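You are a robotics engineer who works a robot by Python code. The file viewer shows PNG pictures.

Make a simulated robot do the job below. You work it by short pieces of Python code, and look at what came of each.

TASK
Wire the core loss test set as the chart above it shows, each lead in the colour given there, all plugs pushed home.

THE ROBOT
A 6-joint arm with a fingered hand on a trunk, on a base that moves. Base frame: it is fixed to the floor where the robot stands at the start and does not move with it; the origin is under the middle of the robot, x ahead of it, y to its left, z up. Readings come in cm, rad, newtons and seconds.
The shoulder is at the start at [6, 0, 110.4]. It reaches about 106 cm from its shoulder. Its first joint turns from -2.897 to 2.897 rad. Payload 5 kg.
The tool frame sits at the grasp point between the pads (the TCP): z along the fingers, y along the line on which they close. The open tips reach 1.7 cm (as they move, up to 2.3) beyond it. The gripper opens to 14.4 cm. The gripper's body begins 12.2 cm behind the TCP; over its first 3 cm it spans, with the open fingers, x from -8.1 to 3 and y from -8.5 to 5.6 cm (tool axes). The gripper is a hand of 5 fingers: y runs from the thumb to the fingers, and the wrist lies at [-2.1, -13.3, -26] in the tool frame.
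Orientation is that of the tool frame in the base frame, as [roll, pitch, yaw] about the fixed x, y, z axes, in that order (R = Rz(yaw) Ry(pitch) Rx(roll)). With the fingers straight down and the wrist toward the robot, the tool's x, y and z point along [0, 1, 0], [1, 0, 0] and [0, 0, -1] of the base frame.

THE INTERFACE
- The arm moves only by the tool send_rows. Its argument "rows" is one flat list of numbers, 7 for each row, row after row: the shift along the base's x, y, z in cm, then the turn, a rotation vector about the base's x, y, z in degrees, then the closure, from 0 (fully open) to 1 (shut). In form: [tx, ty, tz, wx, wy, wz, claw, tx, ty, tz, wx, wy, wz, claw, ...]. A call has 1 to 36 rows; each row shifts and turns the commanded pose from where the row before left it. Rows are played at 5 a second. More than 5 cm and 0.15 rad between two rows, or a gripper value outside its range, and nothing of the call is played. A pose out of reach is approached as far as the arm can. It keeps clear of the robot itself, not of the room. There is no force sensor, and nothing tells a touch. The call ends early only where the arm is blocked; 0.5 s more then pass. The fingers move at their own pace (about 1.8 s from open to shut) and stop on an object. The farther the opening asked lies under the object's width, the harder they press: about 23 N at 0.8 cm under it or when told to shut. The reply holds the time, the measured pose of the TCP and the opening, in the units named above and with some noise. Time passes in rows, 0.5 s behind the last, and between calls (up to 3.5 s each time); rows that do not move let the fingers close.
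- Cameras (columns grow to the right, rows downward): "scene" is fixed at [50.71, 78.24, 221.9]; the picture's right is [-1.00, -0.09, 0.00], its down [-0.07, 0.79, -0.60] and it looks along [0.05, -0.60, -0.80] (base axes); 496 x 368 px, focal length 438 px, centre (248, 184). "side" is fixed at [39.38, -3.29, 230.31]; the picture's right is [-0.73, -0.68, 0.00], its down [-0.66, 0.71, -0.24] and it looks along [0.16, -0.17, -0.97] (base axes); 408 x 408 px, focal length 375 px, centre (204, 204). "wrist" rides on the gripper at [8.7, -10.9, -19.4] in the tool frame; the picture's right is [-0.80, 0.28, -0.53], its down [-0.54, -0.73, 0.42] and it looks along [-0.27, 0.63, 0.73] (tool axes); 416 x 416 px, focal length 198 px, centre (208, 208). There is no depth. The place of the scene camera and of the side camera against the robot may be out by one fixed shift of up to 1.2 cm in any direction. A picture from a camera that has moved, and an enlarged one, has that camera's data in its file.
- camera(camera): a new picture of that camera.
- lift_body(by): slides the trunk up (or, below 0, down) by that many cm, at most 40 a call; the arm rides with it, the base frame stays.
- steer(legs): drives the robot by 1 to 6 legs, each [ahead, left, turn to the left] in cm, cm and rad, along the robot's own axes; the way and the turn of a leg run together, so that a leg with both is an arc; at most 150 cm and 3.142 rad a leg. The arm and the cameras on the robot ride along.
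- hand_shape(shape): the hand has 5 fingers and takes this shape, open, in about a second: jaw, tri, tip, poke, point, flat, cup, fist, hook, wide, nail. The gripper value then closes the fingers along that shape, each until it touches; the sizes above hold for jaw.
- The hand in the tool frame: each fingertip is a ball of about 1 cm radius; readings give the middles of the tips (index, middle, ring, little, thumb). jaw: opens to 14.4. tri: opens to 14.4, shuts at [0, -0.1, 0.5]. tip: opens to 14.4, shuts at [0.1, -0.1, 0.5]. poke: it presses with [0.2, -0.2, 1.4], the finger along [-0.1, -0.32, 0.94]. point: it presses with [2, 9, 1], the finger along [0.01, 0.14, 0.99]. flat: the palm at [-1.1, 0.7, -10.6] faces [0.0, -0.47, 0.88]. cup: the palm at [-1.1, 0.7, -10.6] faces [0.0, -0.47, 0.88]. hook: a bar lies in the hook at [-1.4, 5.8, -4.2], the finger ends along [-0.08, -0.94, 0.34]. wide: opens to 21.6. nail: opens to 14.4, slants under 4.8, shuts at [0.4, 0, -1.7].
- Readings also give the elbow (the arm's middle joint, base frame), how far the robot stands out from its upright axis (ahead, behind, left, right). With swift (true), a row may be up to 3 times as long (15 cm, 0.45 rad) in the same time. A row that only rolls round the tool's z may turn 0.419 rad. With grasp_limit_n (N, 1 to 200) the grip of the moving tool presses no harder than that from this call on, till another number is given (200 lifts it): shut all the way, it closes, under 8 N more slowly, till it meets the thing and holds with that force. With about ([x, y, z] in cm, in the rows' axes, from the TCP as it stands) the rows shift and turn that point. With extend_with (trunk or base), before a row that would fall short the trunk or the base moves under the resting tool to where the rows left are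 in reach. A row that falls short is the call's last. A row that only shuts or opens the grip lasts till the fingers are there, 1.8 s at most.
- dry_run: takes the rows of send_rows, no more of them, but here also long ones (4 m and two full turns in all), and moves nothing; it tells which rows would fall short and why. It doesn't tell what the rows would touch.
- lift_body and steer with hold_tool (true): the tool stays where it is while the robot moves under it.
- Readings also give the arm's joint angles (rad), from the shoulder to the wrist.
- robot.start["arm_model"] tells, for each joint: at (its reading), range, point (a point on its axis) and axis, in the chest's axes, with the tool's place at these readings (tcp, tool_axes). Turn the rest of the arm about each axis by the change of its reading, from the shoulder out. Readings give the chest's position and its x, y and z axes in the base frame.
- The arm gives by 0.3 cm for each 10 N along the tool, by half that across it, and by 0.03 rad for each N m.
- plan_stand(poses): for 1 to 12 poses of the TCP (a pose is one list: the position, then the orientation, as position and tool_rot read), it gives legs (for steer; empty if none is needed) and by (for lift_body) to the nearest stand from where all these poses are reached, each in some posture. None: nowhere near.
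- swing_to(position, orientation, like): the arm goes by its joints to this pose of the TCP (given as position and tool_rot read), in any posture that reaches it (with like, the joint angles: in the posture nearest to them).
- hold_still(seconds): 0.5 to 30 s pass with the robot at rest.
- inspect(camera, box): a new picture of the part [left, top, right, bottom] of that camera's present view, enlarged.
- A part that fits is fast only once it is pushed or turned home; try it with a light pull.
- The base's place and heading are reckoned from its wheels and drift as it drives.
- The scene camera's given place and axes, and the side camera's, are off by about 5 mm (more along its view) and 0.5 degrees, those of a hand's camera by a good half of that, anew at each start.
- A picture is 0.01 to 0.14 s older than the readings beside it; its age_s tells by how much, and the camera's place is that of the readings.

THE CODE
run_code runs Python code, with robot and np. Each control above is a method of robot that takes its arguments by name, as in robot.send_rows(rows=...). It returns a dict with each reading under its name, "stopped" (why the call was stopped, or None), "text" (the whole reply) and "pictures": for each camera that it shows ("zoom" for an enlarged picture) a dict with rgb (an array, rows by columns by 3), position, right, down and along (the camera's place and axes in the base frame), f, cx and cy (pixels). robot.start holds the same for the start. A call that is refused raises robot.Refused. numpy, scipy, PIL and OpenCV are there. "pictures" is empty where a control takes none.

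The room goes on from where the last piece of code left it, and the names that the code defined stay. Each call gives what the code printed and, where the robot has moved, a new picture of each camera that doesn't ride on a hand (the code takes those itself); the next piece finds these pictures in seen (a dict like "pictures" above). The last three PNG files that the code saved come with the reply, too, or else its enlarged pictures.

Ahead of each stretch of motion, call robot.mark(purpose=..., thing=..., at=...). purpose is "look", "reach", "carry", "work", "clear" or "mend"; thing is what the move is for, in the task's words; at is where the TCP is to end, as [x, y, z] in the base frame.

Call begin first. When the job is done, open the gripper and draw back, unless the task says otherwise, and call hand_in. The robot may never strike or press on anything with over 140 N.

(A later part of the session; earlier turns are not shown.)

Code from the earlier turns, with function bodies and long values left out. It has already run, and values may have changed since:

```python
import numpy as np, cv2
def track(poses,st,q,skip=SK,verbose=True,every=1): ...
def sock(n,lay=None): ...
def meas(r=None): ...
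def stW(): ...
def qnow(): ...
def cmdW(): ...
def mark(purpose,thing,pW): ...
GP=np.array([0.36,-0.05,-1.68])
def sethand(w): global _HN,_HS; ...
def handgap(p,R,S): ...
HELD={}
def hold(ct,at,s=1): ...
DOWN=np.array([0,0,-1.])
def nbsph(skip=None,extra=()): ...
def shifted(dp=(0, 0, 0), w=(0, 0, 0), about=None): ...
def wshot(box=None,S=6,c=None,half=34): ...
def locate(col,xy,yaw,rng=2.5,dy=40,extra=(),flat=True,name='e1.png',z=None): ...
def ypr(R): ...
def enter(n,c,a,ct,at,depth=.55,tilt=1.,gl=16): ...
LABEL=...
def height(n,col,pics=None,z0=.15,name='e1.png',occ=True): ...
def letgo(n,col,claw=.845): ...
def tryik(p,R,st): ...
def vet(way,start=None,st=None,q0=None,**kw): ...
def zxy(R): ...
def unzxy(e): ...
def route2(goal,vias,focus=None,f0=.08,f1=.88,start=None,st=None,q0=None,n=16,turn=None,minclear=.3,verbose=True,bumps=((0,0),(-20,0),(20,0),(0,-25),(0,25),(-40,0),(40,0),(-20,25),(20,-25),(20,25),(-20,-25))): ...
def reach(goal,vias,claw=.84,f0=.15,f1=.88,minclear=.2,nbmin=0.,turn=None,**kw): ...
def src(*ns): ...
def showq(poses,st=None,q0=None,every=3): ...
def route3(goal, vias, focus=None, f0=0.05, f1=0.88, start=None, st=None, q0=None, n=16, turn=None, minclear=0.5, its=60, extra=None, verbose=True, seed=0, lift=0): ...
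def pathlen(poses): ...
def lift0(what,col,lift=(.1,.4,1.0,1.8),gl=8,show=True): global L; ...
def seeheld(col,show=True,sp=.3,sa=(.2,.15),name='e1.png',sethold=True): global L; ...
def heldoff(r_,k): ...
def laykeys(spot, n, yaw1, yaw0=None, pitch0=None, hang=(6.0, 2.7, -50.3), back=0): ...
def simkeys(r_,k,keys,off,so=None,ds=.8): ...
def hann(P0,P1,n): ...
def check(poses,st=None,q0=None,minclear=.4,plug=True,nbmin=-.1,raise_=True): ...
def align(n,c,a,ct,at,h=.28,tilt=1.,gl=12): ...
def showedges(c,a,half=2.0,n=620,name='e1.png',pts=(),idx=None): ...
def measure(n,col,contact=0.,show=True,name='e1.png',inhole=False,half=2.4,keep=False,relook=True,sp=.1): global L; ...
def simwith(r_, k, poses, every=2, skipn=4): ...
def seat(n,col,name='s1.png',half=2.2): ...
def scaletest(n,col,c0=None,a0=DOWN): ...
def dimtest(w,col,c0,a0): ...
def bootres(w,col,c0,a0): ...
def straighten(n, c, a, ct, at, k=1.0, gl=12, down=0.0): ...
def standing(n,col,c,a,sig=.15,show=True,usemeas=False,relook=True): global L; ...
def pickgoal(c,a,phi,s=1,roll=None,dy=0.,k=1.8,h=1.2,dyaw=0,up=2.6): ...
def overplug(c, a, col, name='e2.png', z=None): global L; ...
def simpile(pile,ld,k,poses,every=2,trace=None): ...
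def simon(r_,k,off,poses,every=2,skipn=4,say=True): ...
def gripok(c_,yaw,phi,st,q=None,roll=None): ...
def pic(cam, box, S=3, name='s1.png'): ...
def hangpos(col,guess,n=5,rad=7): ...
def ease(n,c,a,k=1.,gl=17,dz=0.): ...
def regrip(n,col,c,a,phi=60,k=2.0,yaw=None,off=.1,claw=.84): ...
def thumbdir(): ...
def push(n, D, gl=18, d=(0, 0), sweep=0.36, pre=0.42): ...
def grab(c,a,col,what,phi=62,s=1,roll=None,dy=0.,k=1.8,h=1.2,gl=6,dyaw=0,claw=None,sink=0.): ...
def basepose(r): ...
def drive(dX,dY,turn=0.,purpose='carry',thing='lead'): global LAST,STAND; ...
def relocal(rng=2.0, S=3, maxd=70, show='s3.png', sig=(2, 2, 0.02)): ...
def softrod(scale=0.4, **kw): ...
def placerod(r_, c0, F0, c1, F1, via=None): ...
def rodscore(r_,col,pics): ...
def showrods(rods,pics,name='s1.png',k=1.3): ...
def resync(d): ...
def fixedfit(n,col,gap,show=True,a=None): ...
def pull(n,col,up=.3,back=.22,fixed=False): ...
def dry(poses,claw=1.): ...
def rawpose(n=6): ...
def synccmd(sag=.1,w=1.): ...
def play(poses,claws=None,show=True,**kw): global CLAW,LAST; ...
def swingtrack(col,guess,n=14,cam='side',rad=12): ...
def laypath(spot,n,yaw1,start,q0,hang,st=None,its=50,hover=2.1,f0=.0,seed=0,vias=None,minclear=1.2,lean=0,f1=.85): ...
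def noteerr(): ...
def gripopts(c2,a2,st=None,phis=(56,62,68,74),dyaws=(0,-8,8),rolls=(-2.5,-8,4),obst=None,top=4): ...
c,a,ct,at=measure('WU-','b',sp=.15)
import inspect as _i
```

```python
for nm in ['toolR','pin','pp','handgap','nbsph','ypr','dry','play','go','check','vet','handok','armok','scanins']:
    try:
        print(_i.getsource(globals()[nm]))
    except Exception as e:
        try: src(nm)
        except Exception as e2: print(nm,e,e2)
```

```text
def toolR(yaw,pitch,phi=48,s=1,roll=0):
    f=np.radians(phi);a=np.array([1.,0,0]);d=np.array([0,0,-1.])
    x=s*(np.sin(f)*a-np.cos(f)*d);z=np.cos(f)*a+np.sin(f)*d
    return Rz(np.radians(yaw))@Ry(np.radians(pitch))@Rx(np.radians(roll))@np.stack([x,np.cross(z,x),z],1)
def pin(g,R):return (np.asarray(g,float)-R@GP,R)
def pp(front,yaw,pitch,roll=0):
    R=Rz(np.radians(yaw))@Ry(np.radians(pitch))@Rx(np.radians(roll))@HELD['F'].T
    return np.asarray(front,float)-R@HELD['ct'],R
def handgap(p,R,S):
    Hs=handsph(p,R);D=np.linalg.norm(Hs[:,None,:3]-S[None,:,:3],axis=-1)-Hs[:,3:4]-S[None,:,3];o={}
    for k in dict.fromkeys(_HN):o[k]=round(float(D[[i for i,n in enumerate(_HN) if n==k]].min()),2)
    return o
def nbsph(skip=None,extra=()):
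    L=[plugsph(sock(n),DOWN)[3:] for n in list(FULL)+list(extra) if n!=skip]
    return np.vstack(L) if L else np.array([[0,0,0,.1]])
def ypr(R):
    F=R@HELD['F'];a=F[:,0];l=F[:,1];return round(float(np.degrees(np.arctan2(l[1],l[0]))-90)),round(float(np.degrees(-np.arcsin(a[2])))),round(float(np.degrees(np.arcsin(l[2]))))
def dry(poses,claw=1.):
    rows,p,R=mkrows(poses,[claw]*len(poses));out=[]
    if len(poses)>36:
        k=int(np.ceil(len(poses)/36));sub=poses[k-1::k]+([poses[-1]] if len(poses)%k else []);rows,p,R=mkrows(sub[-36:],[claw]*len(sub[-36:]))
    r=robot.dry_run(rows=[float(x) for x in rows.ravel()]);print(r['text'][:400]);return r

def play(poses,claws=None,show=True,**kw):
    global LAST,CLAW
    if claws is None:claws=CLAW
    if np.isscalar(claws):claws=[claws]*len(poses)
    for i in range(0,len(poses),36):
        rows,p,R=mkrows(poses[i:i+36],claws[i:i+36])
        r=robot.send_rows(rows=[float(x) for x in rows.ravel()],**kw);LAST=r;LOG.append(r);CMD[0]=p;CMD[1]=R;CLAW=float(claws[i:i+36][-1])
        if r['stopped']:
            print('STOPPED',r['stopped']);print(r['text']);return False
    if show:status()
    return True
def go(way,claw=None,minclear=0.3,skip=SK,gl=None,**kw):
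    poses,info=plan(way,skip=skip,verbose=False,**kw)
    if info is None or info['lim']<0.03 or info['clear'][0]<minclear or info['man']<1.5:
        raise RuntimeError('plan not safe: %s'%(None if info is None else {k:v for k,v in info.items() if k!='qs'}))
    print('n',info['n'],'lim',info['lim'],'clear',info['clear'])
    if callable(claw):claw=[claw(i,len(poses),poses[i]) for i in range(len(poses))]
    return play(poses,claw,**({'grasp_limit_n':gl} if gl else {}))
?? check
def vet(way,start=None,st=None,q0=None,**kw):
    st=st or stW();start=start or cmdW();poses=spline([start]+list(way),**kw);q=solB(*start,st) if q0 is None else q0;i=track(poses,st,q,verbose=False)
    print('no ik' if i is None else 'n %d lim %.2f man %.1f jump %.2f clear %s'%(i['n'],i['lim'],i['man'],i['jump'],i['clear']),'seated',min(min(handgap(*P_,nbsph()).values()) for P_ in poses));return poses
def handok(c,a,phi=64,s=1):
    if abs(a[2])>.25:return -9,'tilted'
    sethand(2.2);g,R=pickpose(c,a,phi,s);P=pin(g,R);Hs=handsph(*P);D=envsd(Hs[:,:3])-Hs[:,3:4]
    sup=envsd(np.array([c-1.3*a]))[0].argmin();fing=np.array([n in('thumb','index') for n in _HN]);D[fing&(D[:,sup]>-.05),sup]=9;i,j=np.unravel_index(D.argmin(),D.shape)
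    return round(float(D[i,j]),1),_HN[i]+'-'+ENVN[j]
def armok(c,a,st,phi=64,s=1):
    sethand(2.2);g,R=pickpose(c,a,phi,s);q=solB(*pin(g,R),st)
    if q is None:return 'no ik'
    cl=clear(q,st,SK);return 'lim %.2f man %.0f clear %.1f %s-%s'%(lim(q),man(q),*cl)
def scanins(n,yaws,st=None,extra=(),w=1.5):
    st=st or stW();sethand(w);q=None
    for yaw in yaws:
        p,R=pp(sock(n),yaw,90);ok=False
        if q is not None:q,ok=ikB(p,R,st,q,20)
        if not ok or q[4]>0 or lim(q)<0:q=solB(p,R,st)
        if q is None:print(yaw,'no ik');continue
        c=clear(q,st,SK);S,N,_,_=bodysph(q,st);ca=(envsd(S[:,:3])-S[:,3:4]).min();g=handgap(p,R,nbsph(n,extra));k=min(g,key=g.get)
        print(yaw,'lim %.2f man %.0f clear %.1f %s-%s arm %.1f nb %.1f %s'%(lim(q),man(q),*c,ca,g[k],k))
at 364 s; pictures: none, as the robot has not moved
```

```python
import glob,re,os
def src2(name):
    fs=sorted(glob.glob('lib*.py'),key=lambda f:int(re.findall(r'\d+',f)[0]))
    out=None
    for f in fs:
        t=open(f).read()
        m=re.search(r'^def '+name+r'\(.*?(?=^\S|\Z)',t[t.rfind('def '+name+'('):] if ('def '+name+'(') in t else '',re.S|re.M)
        if ('def '+name+'(') in t:
            s=t[t.rfind('def '+name+'('):].split('\n');o=[s[0]]
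            for l in s[1:]:
                if l and not l[0].isspace():break
                o.append(l)
            out=f+'\n'+'\n'.join(o).rstrip()
    print(out)
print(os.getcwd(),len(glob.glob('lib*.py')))
for nm in ['align','straighten','push','ease','fixedfit','standing','regrip','thumbdir']:src2(nm)
```

```text
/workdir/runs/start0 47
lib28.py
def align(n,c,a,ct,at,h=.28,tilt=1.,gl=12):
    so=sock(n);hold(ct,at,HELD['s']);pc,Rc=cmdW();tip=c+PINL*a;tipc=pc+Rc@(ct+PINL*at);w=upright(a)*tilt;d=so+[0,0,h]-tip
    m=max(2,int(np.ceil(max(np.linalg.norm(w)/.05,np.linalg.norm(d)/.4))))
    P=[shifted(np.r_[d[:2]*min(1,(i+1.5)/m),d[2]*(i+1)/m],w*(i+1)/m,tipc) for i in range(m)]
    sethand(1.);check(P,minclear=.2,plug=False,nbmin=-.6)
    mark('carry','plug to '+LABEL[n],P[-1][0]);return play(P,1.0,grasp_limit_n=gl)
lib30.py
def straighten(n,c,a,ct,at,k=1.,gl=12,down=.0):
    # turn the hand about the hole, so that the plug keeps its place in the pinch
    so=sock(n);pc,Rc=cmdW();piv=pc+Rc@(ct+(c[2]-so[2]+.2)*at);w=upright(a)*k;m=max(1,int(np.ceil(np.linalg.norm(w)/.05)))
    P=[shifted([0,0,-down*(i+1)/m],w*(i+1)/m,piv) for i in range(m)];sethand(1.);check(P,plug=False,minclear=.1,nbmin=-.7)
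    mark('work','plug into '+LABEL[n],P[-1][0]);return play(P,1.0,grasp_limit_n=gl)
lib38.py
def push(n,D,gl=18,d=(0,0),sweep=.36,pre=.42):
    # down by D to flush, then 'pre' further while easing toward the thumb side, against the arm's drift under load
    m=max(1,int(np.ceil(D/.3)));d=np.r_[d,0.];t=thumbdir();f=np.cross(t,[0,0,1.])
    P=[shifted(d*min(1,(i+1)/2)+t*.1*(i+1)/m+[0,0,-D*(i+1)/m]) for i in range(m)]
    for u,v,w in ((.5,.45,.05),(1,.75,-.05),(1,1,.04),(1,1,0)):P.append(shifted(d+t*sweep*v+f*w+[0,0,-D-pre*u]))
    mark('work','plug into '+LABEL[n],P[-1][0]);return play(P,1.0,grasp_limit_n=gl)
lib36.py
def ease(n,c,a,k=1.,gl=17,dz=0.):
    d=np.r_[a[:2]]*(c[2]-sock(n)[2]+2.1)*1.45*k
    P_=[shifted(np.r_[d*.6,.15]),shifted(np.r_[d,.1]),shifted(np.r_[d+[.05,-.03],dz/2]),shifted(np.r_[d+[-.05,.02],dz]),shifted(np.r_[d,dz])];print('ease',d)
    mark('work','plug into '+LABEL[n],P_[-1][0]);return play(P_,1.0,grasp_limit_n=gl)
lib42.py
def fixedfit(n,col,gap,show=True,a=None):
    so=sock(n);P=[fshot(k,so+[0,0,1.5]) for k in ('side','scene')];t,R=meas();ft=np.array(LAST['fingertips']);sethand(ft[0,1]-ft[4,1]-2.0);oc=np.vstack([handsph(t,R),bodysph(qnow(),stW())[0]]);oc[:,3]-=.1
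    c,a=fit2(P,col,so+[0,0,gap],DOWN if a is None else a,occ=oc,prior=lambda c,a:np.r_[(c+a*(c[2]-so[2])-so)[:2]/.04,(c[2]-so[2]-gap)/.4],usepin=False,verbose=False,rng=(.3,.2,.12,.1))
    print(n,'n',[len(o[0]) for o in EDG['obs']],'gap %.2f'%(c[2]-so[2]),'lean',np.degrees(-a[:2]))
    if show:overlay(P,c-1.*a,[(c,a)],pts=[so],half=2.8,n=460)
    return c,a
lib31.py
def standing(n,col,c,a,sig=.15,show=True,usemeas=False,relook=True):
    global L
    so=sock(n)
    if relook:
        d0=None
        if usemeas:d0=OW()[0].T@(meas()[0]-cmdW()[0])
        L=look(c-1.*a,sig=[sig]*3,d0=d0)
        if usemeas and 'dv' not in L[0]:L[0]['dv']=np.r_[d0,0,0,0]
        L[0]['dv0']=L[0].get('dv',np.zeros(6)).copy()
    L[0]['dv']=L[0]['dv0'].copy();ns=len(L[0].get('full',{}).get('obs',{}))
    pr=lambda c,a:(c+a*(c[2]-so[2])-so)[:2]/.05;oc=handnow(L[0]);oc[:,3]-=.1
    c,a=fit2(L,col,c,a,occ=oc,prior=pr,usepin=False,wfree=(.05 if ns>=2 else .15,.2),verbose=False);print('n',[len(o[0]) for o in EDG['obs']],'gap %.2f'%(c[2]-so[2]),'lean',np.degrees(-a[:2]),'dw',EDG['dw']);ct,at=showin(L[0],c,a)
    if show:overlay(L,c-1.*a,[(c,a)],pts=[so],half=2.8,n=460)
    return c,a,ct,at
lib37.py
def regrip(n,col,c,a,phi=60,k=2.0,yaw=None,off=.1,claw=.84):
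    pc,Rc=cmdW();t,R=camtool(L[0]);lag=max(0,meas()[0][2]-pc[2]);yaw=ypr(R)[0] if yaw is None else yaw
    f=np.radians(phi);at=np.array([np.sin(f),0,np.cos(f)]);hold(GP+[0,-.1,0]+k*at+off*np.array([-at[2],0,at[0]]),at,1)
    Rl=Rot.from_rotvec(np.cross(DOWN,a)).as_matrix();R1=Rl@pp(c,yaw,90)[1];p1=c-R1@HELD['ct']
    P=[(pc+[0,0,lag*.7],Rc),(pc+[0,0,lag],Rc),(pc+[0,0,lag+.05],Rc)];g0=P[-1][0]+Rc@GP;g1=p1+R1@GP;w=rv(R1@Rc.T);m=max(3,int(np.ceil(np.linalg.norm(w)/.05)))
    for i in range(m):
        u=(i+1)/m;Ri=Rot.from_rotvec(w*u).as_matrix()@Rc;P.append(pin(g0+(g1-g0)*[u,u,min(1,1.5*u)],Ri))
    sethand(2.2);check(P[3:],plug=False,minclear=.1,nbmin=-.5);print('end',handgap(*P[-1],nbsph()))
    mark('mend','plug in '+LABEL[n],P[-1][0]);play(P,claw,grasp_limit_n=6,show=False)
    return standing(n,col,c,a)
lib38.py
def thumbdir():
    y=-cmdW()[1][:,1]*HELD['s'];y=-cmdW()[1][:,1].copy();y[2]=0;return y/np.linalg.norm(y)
at 364 s; pictures: none, as the robot has not moved
```

```python
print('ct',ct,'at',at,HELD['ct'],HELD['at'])
hold(ct,at,1)
c1,a1=fixedfit('WU-','b',1.0,show=False)
c,a,ct,at=measure('WU-','b',inhole=True)
print(ypr(cmdW()[1]), cmdW()[0], meas()[0])
src2('check')
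```

```text
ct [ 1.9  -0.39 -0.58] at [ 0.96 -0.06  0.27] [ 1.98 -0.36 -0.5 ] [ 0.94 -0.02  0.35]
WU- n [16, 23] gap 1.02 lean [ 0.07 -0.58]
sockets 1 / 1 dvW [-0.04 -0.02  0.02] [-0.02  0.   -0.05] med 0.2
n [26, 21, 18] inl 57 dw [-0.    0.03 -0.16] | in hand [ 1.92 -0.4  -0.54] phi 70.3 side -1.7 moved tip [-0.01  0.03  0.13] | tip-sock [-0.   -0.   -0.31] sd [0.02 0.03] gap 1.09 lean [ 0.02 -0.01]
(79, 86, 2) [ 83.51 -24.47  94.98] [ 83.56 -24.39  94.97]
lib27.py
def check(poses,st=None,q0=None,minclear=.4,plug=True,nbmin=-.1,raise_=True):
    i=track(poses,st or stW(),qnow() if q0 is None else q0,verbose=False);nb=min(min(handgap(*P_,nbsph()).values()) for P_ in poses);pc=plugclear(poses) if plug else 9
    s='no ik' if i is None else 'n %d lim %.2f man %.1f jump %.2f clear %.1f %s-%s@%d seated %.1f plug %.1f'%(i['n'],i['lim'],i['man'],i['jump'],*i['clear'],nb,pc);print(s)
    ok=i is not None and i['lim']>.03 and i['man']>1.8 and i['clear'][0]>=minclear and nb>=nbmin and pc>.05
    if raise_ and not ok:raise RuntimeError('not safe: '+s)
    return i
at 364 s; pictures: e1.png
```

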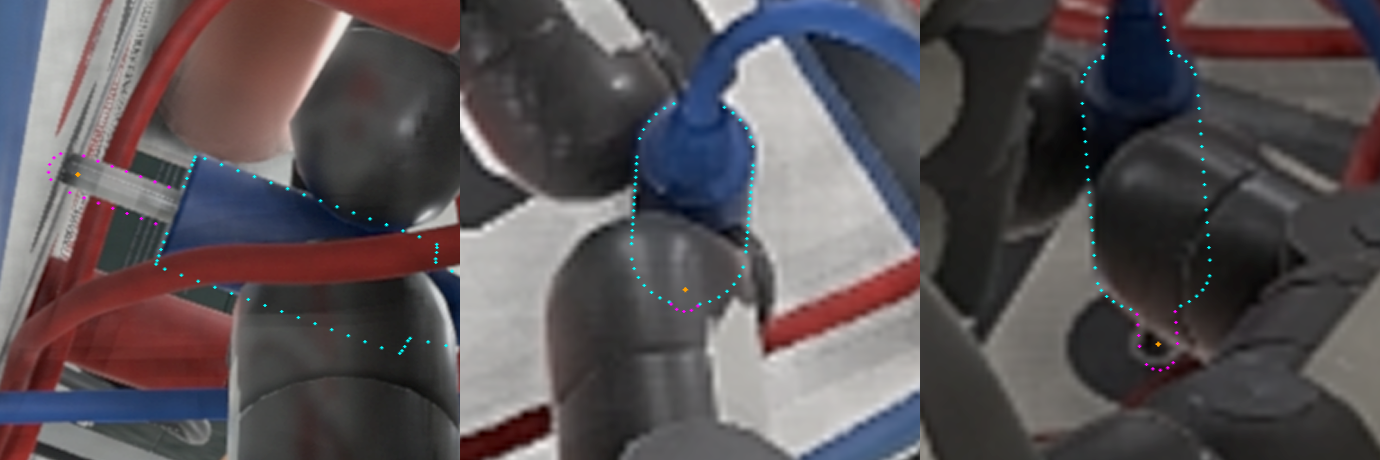

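```python
hold(ct,at,1);sethand(1.)
pc,Rc=cmdW();piv=pc+Rc@GP
ax=Rc[:,1].copy()
for deg in [0,3,5,7,9]:
    for sg in ([1] if deg==0 else [1,-1]):
        P_=shifted([0,0,-1.1-.3],ax*np.radians(deg*sg),piv)
        aT=P_[1].T@DOWN
        i=track([P_],stW(),qnow(),verbose=False)
        g=handgap(*P_,nbsph());g={k:v for k,v in g.items() if v<1.2}
        print(deg*sg,'phi %.0f'%np.degrees(np.arctan2(aT[0],aT[2])),g,i['clear'],round(i['lim'],2))
print(GP)
```

```text
0 phi 70 {'palm': -0.27, 'thumb': -0.06} (np.float64(2.0), 'cam', 'inst', 0) 1.0
3 phi 67 {'palm': 0.29, 'thumb': 0.39} (np.float64(2.0), 'cam', 'inst', 0) 0.99
-3 phi 73 {'palm': -0.82, 'thumb': -0.45} (np.float64(1.6), 'palm', 'inst', 0) 1.02
5 phi 65 {'palm': 0.68, 'thumb': 0.71} (np.float64(2.1), 'fore', 'card', 0) 0.98
-5 phi 75 {'palm': -1.16, 'thumb': -0.65} (np.float64(1.2), 'cam', 'table', 0) 1.03
7 phi 63 {'palm': 1.07, 'thumb': 1.05} (np.float64(1.7), 'fore', 'card', 0) 0.97
-7 phi 77 {'palm': -1.45, 'thumb': -0.79} (np.float64(0.5), 'cam', 'table', 0) 1.04
9 phi 61 {} (np.float64(1.3), 'fore', 'card', 0) 0.96
-9 phi 79 {'palm': -1.65, 'thumb': -0.85} (np.float64(-0.2), 'cam', 'table', 0) 1.04
[ 0.36 -0.05 -1.68]
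at 364 s; pictures: none, as the robot has not moved
```

```python
P_=[shifted([0,0,-.25]),shifted([0,0,-.5]),shifted([0,0,-.6],ax*np.radians(2),piv),shifted([0,0,-.62],ax*np.radians(4),piv)]
check(P_,plug=False)
mark('work','plug into '+LABEL['WU-'],P_[-1][0]);play(P_,1.0,grasp_limit_n=12)
c1,a1=fixedfit('WU-','b',.5,show=False)
c,a,ct,at=standing('WU-','b',c1,a1,usemeas=True)
```

```text
n 4 lim 0.98 man 10.1 jump 0.04 clear 2.0 cam-inst@1 seated 0.6 plug 9.0
t 364.8 pinch [ 83.94 -22.62  94.56] err [ 0.16  0.17 -0.02] [-0.04  0.34  0.23] w 0.17 tips [0.54, 0.98, -1.61] [0.21, -1.44, -1.61] q [ 0.36  0.89  1.58  1.59 -1.13 -1.66] z 116.85
WU- n [20, 21] gap 0.42 lean [0.23 0.2 ]
sockets 2 / 2 dvW [-0.07  0.07  0.  ] [-0.03  0.01 -0.06] med 1.0
n [35, 20, 23] gap 0.54 lean [ 0.47 -0.35] dw [-0.11  0.42 -0.05]
in hand: front [ 1.71 -0.19 -0.06] phi 66.6 side -2.2 grip at -1.89 offset [-0.38 -0.06  0.87]
at 365 s; pictures: scene, side, e1.png
```

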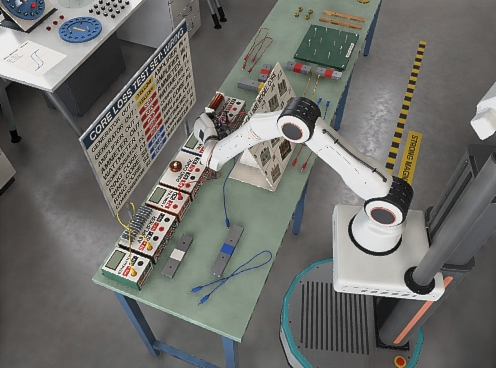

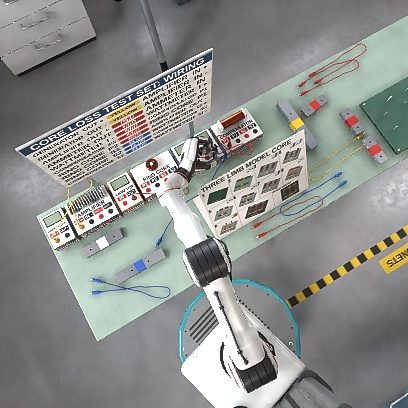

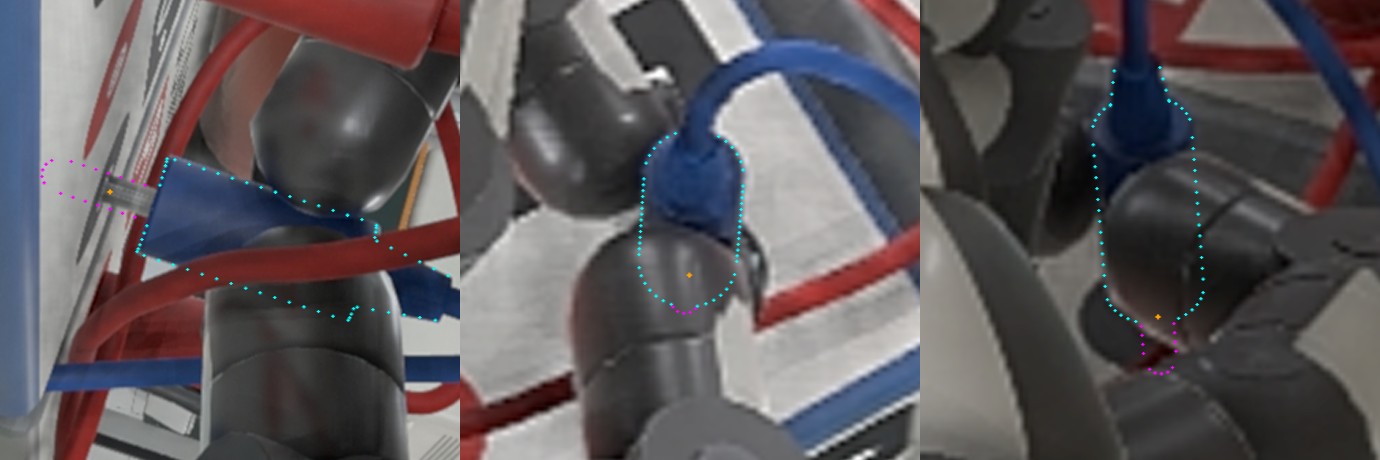

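```python
hold(ct,at,1)
print(handgap(*shifted([0,0,-.6]),nbsph()))
push('WU-',.6,gl=16,d=(-.03,-.03),sweep=.3)
c1,a1=fixedfit('WU-','b',.1,show=False)
c,a,ct,at=standing('WU-','b',c1,a1,usemeas=True)
```

```text
{'palm': 0.66, 'thumb': 0.69, 'index': 3.45, 'curl': 2.82, 'cam': 9.21}
t 366.1 pinch [ 83.71 -22.38  94.17] err [0.26 0.38 0.61] [-0.01 -0.    0.11] w 0.06 tips [0.52, 1.09, -1.45] [-0.04, -1.45, -1.66] q [ 0.36  0.9   1.58  1.59 -1.13 -1.64] z 116.85
WU- n [22, 19] gap 0.09 lean [-1.53  1.52]
sockets 2 / 2 dvW [0.16 0.02 0.51] [-0.08  0.01  0.05] med 0.5
n [32, 24, 21] gap 0.28 lean [-2.02  2.08] dw [-0.03  0.17 -0.07]
in hand: front [ 1.58 -0.24 -0.39] phi 64.7 side 0.6 grip at -1.65 offset [-0.27 -0.21  0.59]
at 366 s; pictures: scene, side, e1.png
```

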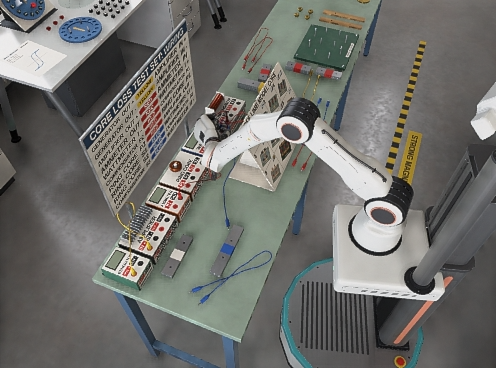

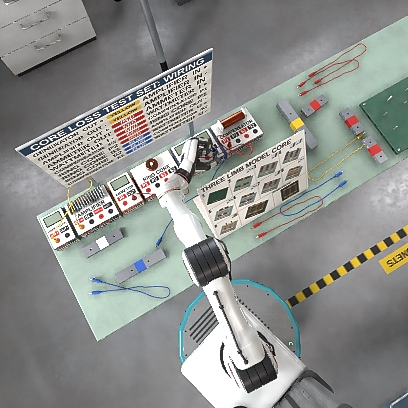

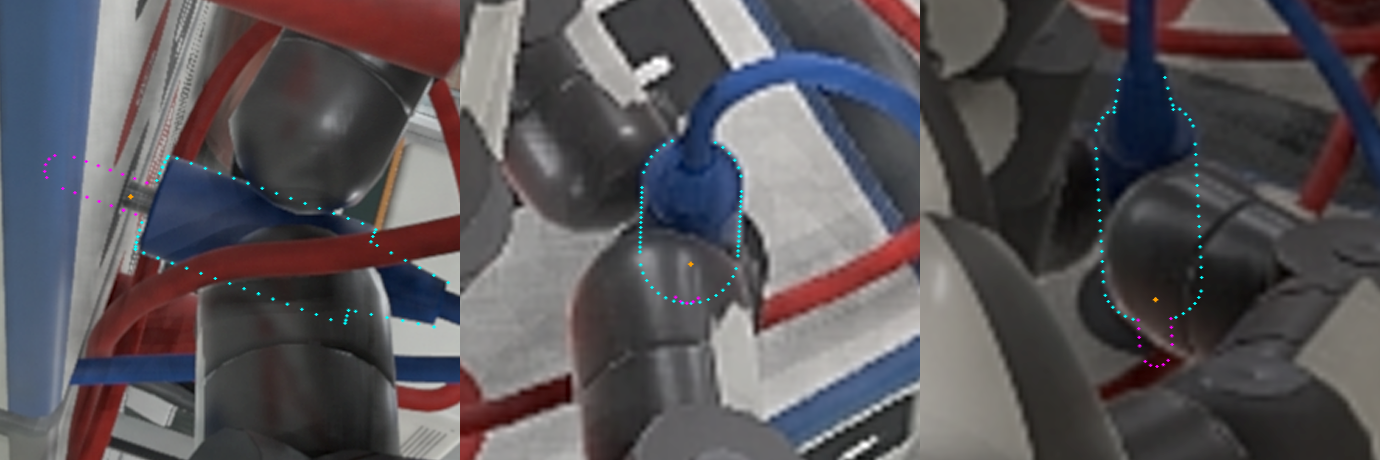

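```python
ease('WU-',c,a,k=1.,gl=17,dz=-.05)
c1,a1=fixedfit('WU-','b',.1,show=False)
c,a,ct,at=standing('WU-','b',c1,a1,usemeas=True)
```

```text
ease [ 0.12 -0.13]
t 367.2 pinch [ 83.9  -22.57  93.89] err [0.33 0.32 0.37] [0.07 0.07 0.24] w 0.12 tips [0.62, 0.95, -1.57] [-0.04, -1.45, -1.66] q [ 0.36  0.9   1.58  1.59 -1.13 -1.65] z 116.85
WU- n [19, 20] gap -0.22 lean [1.58 0.53]
sockets 1 / 1 dvW [0.17 0.05 0.33] [-0.04 -0.    0.03] med 0.2
n [32, 18, 19] gap -0.24 lean [ 0.84 -0.04] dw [-0.04  0.15 -0.31]
in hand: front [ 1.64 -0.35 -0.45] phi 66.2 side -2.5 grip at -1.68 offset [-0.26 -0.23  0.56]
at 367 s; pictures: scene, side, e1.png
```

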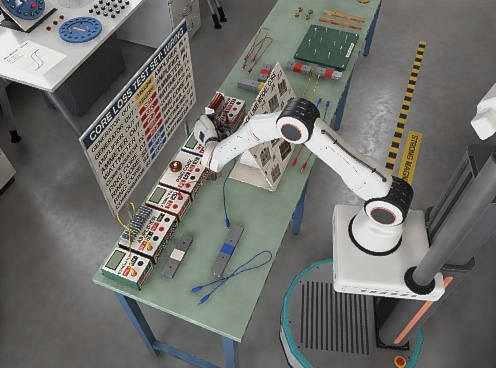

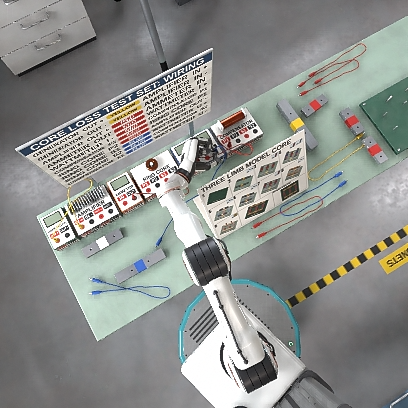

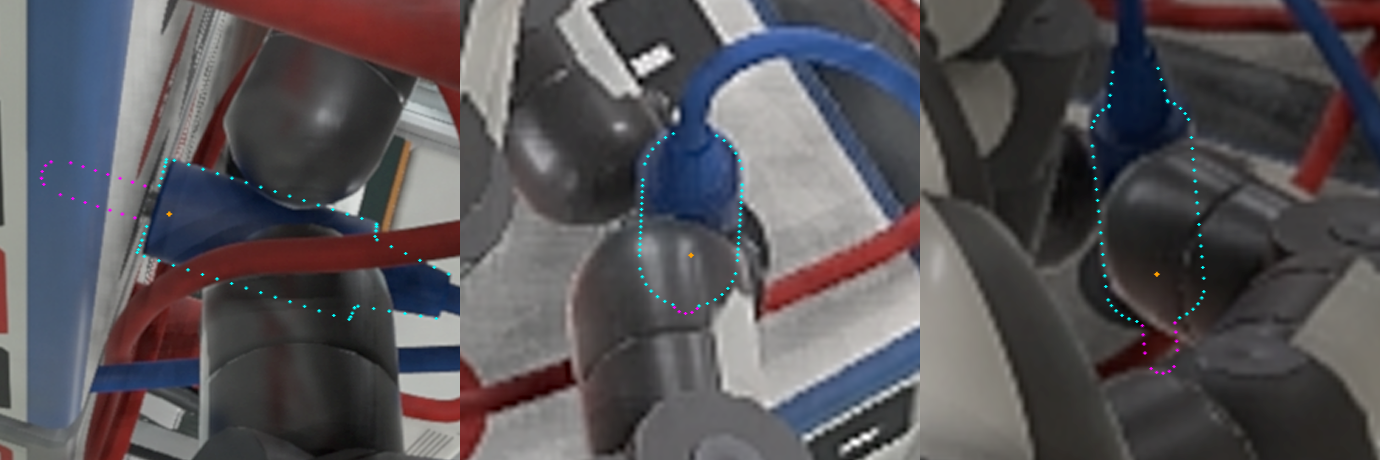

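```python
src2('height');src2('pic');src2('wshot')
_=height('WU-','b')
```

```text
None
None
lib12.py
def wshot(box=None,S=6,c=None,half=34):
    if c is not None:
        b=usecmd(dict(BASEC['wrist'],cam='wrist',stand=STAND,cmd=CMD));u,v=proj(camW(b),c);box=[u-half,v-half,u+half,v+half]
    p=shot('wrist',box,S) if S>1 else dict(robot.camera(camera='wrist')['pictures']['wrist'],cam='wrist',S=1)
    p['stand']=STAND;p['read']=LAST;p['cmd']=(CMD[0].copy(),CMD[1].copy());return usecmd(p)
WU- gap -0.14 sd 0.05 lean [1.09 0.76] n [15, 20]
at 367 s; pictures: e1.png
```

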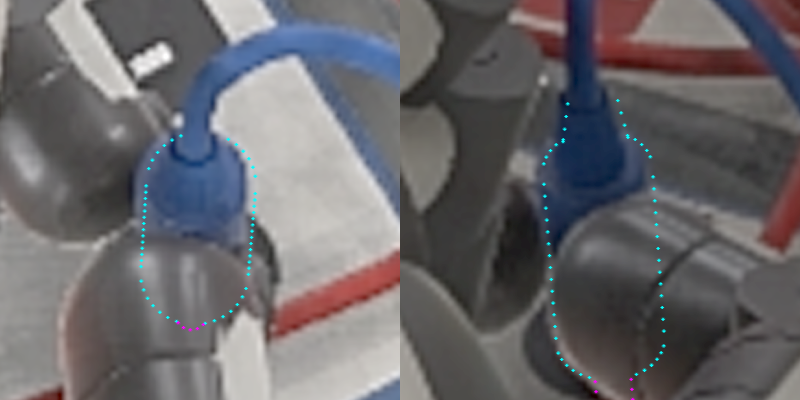

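```python
p=wshot(c=sock('WU-')+[0,0,.3],half=14)
from PIL import Image
im=Image.fromarray(p['rgb']).resize((840,840),Image.LANCZOS);im.save('z.png');print(p['rgb'].shape)
```

```text
(416, 416, 3)
at 367 s; pictures: z.png
```

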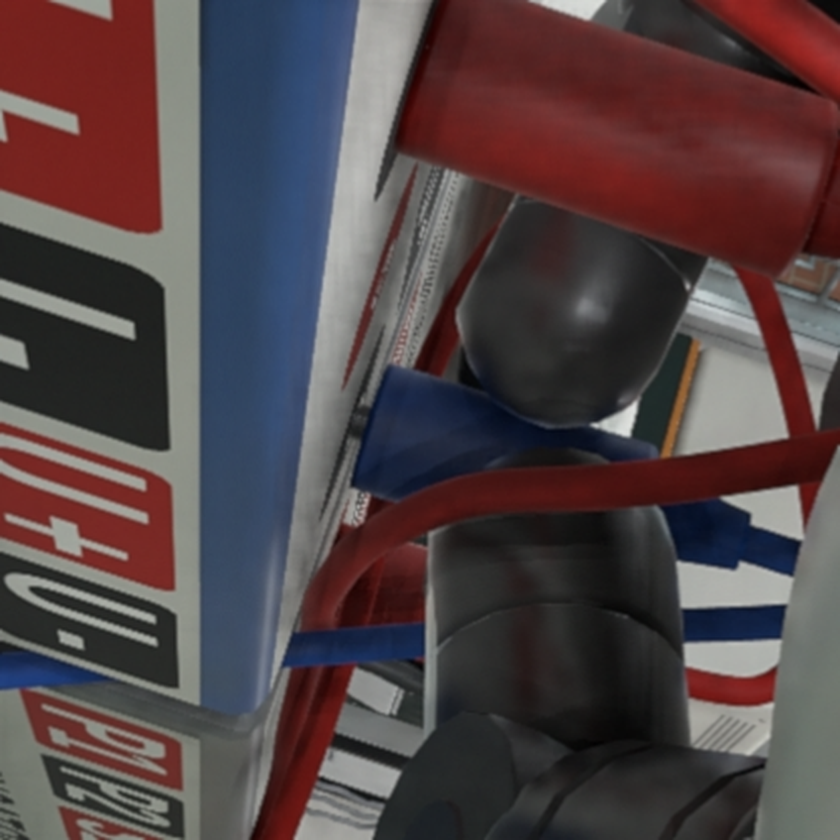

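```python
P_=[shifted([-.03,-.02,-.1]),shifted([-.08,-.02,-.2]),shifted([-.02,-.08,-.22]),shifted([-.05,-.05,-.22])]
mark('work','plug into '+LABEL['WU-'],P_[-1][0]);play(P_,1.0,grasp_limit_n=17)
p=wshot(c=sock('WU-')+[0,0,.3],half=14)
im=Image.fromarray(p['rgb']).resize((840,840),Image.LANCZOS);im.save('z.png')
```

```text
t 368.2 pinch [ 83.78 -22.59  93.67] err [0.26 0.35 0.37] [0.19 0.07 0.31] w 0.13 tips [0.62, 0.95, -1.57] [-0.04, -1.45, -1.66] q [ 0.36  0.9   1.58  1.58 -1.13 -1.64] z 116.85
at 368 s; pictures: scene, side, z.png
```

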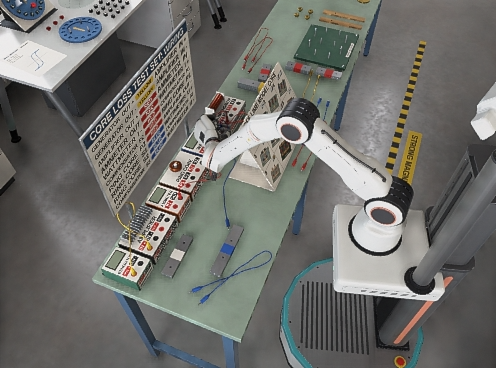

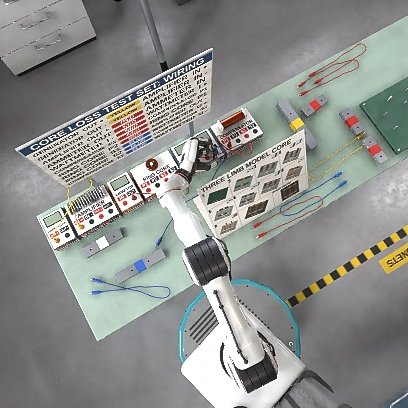

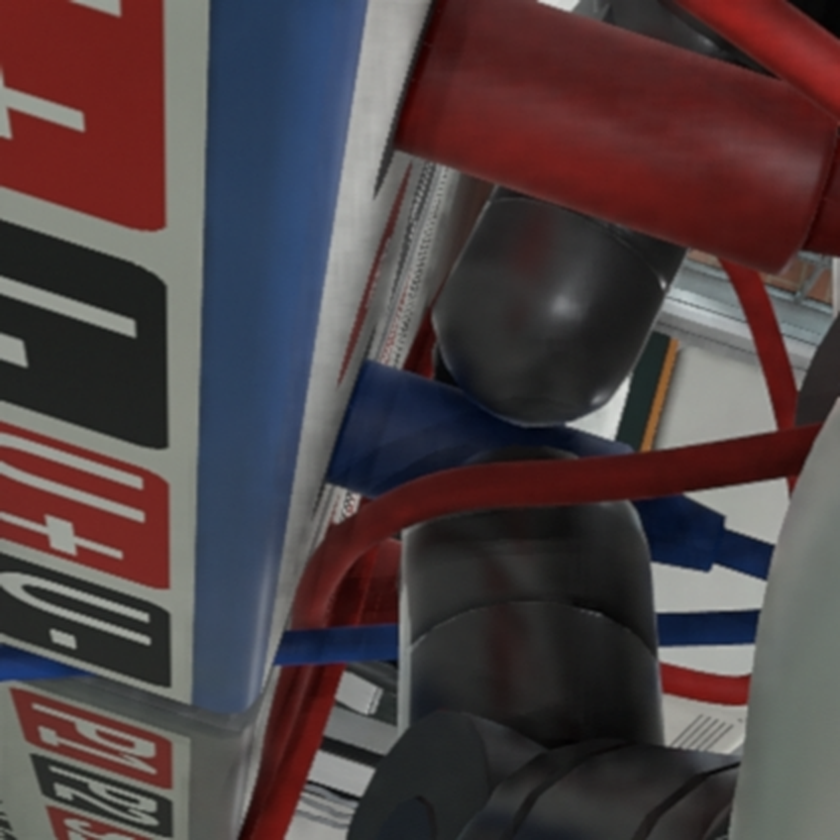

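```python
src2('pull');src2('letgo');src2('awaypts')
import inspect
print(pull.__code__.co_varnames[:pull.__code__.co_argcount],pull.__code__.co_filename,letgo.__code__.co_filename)
for nm in ['pickgoal','gripopts','overplug','grab','lift0','route3','bestroll','pickcheck']:src2(nm)
```

```text
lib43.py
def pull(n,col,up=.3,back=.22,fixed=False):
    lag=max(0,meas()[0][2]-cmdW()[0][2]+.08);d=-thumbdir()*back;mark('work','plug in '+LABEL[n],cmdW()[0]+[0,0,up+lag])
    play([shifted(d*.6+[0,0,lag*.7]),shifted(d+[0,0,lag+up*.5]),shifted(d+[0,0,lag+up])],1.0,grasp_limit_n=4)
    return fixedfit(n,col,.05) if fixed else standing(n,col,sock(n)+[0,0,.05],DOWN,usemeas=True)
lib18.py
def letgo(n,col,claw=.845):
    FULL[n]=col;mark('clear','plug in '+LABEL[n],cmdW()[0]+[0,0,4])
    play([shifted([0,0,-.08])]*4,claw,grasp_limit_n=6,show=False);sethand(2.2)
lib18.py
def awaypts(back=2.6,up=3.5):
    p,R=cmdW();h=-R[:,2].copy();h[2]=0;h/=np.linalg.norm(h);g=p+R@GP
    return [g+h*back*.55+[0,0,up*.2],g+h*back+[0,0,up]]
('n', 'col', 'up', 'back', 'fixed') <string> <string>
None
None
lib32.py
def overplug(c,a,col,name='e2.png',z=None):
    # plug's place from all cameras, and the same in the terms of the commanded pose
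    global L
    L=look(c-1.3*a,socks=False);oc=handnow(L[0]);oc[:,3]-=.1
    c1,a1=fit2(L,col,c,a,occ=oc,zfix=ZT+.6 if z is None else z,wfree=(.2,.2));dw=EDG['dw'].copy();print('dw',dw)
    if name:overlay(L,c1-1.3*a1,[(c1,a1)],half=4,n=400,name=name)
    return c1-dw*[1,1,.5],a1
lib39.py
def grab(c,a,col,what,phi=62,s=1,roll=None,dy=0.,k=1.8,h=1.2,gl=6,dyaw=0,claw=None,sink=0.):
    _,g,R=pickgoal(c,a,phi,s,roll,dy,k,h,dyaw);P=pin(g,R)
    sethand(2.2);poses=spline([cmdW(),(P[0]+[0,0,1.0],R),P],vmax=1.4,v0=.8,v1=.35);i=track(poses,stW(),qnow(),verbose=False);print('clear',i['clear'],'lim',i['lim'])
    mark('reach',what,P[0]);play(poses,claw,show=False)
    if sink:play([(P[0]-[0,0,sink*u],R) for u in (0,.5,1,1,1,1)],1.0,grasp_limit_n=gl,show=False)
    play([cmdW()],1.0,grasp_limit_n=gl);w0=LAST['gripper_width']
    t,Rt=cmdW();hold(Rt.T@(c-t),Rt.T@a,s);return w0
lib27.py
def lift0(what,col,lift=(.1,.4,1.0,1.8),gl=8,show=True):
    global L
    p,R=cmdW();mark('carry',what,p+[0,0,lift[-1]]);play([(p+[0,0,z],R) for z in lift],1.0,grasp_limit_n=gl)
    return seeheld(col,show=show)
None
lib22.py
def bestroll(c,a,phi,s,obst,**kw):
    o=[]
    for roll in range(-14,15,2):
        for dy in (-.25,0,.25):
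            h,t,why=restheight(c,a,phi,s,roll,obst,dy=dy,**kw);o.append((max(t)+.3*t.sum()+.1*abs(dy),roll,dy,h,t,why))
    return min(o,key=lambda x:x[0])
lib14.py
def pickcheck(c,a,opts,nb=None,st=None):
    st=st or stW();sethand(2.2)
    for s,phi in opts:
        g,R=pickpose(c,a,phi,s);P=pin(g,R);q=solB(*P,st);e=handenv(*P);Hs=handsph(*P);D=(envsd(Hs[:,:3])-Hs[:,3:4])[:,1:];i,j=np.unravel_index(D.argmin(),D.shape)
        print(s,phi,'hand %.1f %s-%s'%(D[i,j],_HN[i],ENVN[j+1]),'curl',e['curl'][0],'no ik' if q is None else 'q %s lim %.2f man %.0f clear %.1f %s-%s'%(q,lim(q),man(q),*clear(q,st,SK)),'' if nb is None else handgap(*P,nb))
at 368 s; pictures: none, as the robot has not moved
```

```python
_=pull('WU-','b',fixed=True)
def foot(n,half=14,name='z.png',S=700):
    p=wshot(c=sock(n)+[0,0,.3],half=half);Image.fromarray(p['rgb']).resize((S,S),Image.LANCZOS).save(name)
foot('WU-')
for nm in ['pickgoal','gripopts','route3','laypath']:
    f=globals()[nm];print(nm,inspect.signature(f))
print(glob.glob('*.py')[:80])
```

```text
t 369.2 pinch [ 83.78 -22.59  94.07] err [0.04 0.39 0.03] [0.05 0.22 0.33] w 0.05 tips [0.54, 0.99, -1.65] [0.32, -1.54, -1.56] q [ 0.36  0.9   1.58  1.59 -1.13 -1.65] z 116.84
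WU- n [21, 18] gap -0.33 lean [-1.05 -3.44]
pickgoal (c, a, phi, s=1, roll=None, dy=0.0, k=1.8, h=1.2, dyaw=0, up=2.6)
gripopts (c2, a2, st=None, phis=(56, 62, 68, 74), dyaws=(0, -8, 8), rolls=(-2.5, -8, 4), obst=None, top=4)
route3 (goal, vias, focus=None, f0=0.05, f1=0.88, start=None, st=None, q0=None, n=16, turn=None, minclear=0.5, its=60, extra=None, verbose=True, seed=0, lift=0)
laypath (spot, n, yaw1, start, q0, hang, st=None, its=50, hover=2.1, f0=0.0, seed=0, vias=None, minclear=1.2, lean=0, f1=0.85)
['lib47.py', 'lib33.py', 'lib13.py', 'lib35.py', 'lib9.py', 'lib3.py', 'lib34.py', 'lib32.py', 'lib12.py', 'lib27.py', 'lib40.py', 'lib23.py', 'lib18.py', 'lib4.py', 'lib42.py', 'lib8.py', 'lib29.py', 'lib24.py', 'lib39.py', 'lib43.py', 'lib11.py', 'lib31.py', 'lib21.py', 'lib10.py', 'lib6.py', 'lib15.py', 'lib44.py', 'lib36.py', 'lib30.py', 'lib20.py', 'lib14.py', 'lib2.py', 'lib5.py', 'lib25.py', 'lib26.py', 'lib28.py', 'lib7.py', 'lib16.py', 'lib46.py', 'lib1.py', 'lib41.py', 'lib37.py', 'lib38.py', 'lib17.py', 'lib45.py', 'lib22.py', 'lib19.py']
at 369 s; pictures: scene, side, e1.png, z.png
```

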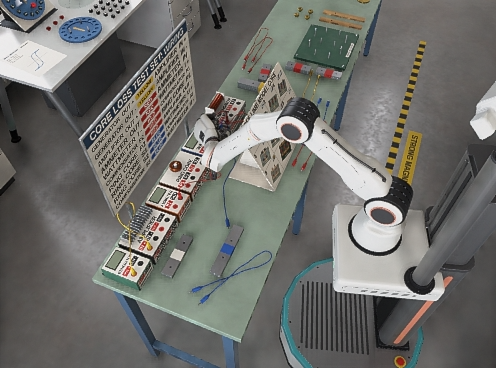

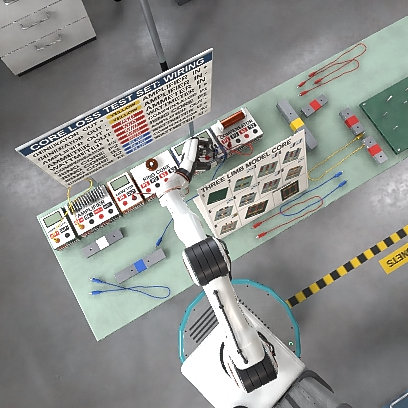

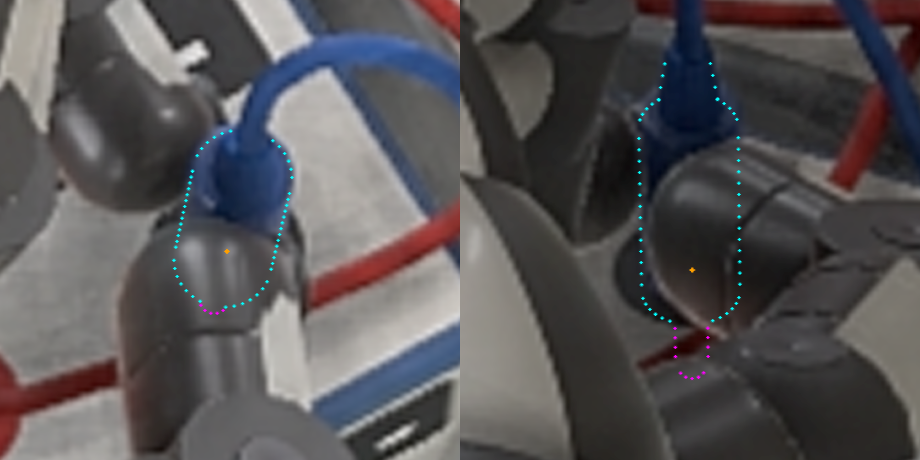

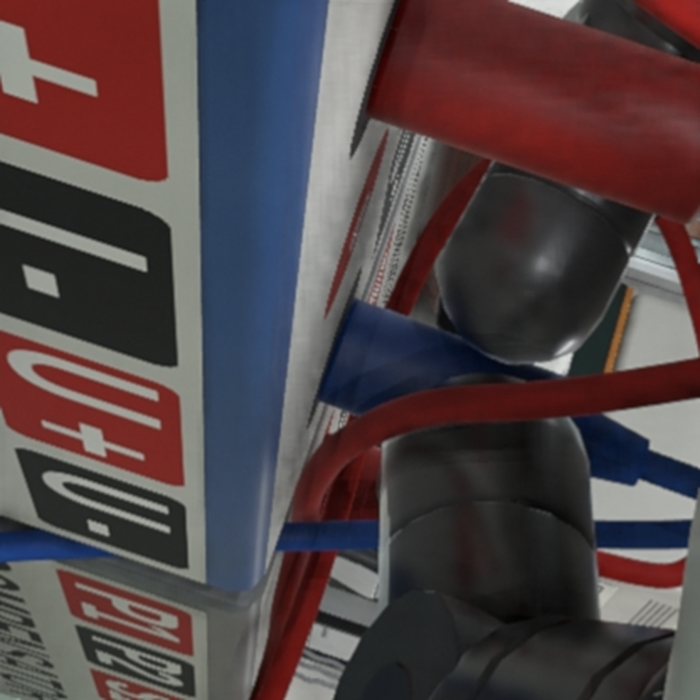

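```python
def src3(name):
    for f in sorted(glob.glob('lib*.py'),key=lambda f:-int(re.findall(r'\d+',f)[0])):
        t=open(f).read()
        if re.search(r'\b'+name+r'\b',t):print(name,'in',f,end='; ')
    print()
for nm in ['pickgoal','gripopts','route3','laypath','locate','drive','relocal']:
    try:src(nm)
    except Exception as e:print(nm,e)
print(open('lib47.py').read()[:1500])
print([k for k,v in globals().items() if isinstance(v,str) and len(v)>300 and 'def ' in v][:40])
```

```text
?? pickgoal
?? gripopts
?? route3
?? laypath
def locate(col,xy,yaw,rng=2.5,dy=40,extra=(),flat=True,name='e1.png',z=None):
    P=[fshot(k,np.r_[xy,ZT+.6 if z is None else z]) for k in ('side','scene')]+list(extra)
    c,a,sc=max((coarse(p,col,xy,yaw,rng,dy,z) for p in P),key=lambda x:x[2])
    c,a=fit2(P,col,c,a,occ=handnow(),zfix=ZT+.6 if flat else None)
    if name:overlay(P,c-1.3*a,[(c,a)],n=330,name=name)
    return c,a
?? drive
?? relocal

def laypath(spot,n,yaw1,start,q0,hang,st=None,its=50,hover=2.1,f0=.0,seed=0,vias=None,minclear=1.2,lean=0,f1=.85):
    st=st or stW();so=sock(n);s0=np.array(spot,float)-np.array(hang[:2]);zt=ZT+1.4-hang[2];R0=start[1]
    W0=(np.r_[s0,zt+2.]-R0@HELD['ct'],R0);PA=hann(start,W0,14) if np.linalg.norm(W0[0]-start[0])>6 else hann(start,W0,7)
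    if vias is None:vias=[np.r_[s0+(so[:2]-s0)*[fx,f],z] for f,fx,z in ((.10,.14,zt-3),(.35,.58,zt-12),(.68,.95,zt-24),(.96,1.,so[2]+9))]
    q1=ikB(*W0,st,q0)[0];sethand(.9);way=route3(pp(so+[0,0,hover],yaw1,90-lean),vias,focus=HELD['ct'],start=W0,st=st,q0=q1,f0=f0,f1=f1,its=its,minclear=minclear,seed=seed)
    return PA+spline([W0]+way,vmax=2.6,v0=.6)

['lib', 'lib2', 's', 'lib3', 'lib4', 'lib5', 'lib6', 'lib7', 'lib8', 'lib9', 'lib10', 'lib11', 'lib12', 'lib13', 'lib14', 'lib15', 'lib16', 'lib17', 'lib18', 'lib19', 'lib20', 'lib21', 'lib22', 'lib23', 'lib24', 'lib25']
at 369 s; pictures: none, as the robot has not moved
```

```python
c2,a2=locate('b',(64.9,14.9),122)
print(c2,np.degrees(np.arctan2(a2[1],a2[0])))
sethand(2.2)
print(gripopts(c2,a2))
```

```text
plug c [64.06 14.43 86.67] yaw 122.6 pitch -0.4 n [74, 72] inl 146 tip sd [0.01 0.01 0.03] ang sd [0.26 0.5 ]
[64.06 14.43 86.67] 122.56182295278532
(68, 0, -2.5, 1.0, 'thumb-bl', np.float64(0.46), np.float64(8.7))
(74, 0, -2.5, 1.0, 'thumb-bl', np.float64(0.4), np.float64(7.6))
(68, 0, -8, 1.0, 'wrist-card', np.float64(0.43), np.float64(9.3))
(68, 0, 4, 1.0, 'fore-card', np.float64(0.51), np.float64(8.4))
[(0.88, 68, 0, -2.5, 1.0, 'thumb-bl', np.float64(0.46), np.float64(8.7)), (0.808, 74, 0, -2.5, 1.0, 'thumb-bl', np.float64(0.4), np.float64(7.6)), (0.715, 68, 0, -8, 1.0, 'wrist-card', np.float64(0.43), np.float64(9.3)), (0.6849999999999999, 68, 0, 4, 1.0, 'fore-card', np.float64(0.51), np.float64(8.4)), (0.6479999999999999, 74, 8, -2.5, 1.3, 'thumb-bl', np.float64(0.47), np.float64(8.5)), (0.643, 74, 0, -8, 1.0, 'thumb-bl', np.float64(0.36), np.float64(8.3)), (0.613, 74, 0, 4, 1.0, 'thumb-bl', np.float64(0.45), np.float64(7.1)), (np.float64(0.5446611591519274), 62, -8, -2.5, 0.8, 'thumb-bl', np.float64(0.43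), np.float64(9.0)), (0.48300000000000004, 74, 8, -8, 1.3, 'thumb-bl', np.float64(0.44), np.float64(9.1)), (np.float64(0.45794649365323203), 68, -8, -2.5, 0.7, 'thumb-bl', np.float64(0.38), np.float64(7.8)), (0.453, 74, 8, 4, 1.3, 'thumb-bl', np.float64(0.52), np.float64(8.2)), (np.float64(0.38010498272904436), 62, -8, -8, 0.8, 'thumb-bl', np.float64(0.4), np.float64(9.6)), (np.float64(0.3704823752006359), 74, -8, -2.5, 0.7, 'thumb-bl', np.float64(0.33), np.float64(6.7)), (np.float64(0.3565903775705087), 62, -8, 4, 0.8, 'wrist-card', np.float64(0.48), np.float64(8.6)), (np.float64(0.293327363782203), 68, -8, -8, 0.7, 'thumb-bl', np.float64(0.34), np.float64(8.6)), (np.float64(0.2882089001048263), 68, -8, 4, 0.8, 'thumb-bl', np.float64(0.43), np.float64(7.3)), (np.float64(0.20581310039610712), 74, -8, -8, 0.7, 'thumb-bl', np.float64(0.29), np.float64(7.6)), (np.float64(0.20207922822093483), 74, -8, 4, 0.7, 'thumb-bl', np.float64(0.39), np.float64(6.1)), (np.float64(-1.1077393574164986), 62, 0, -2.5, -1.1, 'wrist-card', np.float64(0.52), np.float64(9.8)), (np.float64(-1.177767323477687), 68, 8, -2.5, -0.9, 'fore-card', np.float64(0.54), np.float64(9.7)), (np.float64(-1.2526061457412325), 68, 8, 4, -0.8, 'fore-card', np.float64(0.58), np.float64(9.5)), (np.float64(-1.2982786677818314), 56, -8, -8, -0.9, 'wrist-card', np.float64(0.46), np.float64(10.6)), (np.float64(-1.3104393507210332), 68, 8, -8, -0.9, 'wrist-card', np.float64(0.51), np.float64(10.2)), (np.float64(-1.3708609084733165), 62, 0, -8, -1.2, 'wrist-card', np.float64(0.49), np.float64(10.3)), (np.float64(-1.4592893757346663), 56, -8, -2.5, -1.3, 'wrist-card', np.float64(0.49), np.float64(10.0)), (np.float64(-1.5249128840173756), 62, 0, 4, -1.3, 'fore-card', np.float64(0.56), np.float64(9.6)), (np.float64(-1.6706786132963445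), 56, -8, 4, -1.3, 'wrist-card', np.float64(0.53), np.float64(9.7)), (np.float64(-3.134065399709167), 56, 0, -2.5, -3.1, 'wrist-card', np.float64(0.58), np.float64(10.8)), (np.float64(-3.2766195382040686), 62, 8, -2.5, -3.1, 'fore-card', np.float64(0.61), np.float64(10.6)), (np.float64(-3.329907958795363), 62, 8, -8, -3.0, 'wrist-card', np.float64(0.59), np.float64(11.0)), (np.float64(-3.42660443884596), 56, 0, 4, -3.2, 'fore-card', np.float64(0.62), np.float64(10.5)), (np.float64(-3.4618506698470135), 56, 0, -8, -3.3, 'wrist-card', np.float64(0.56), np.float64(11.2)), (np.float64(-3.693508745397442), 62, 8, 4, -3.3, 'fore-card', np.float64(0.65), np.float64(10.4)), (np.float64(-4.859977725382639), 56, 8, -8, -4.5, 'fore-card', np.float64(0.66), np.float64(11.6)), (np.float64(-5.209044045504578), 56, 8, -2.5, -5.0, 'fore-card', np.float64(0.68), np.float64(11.3)), (np.float64(-5.984733900185017), 56, 8, 4, -5.6, 'fore-card', np.float64(0.71), np.float64(11.1))]
at 369 s; pictures: e1.png
```

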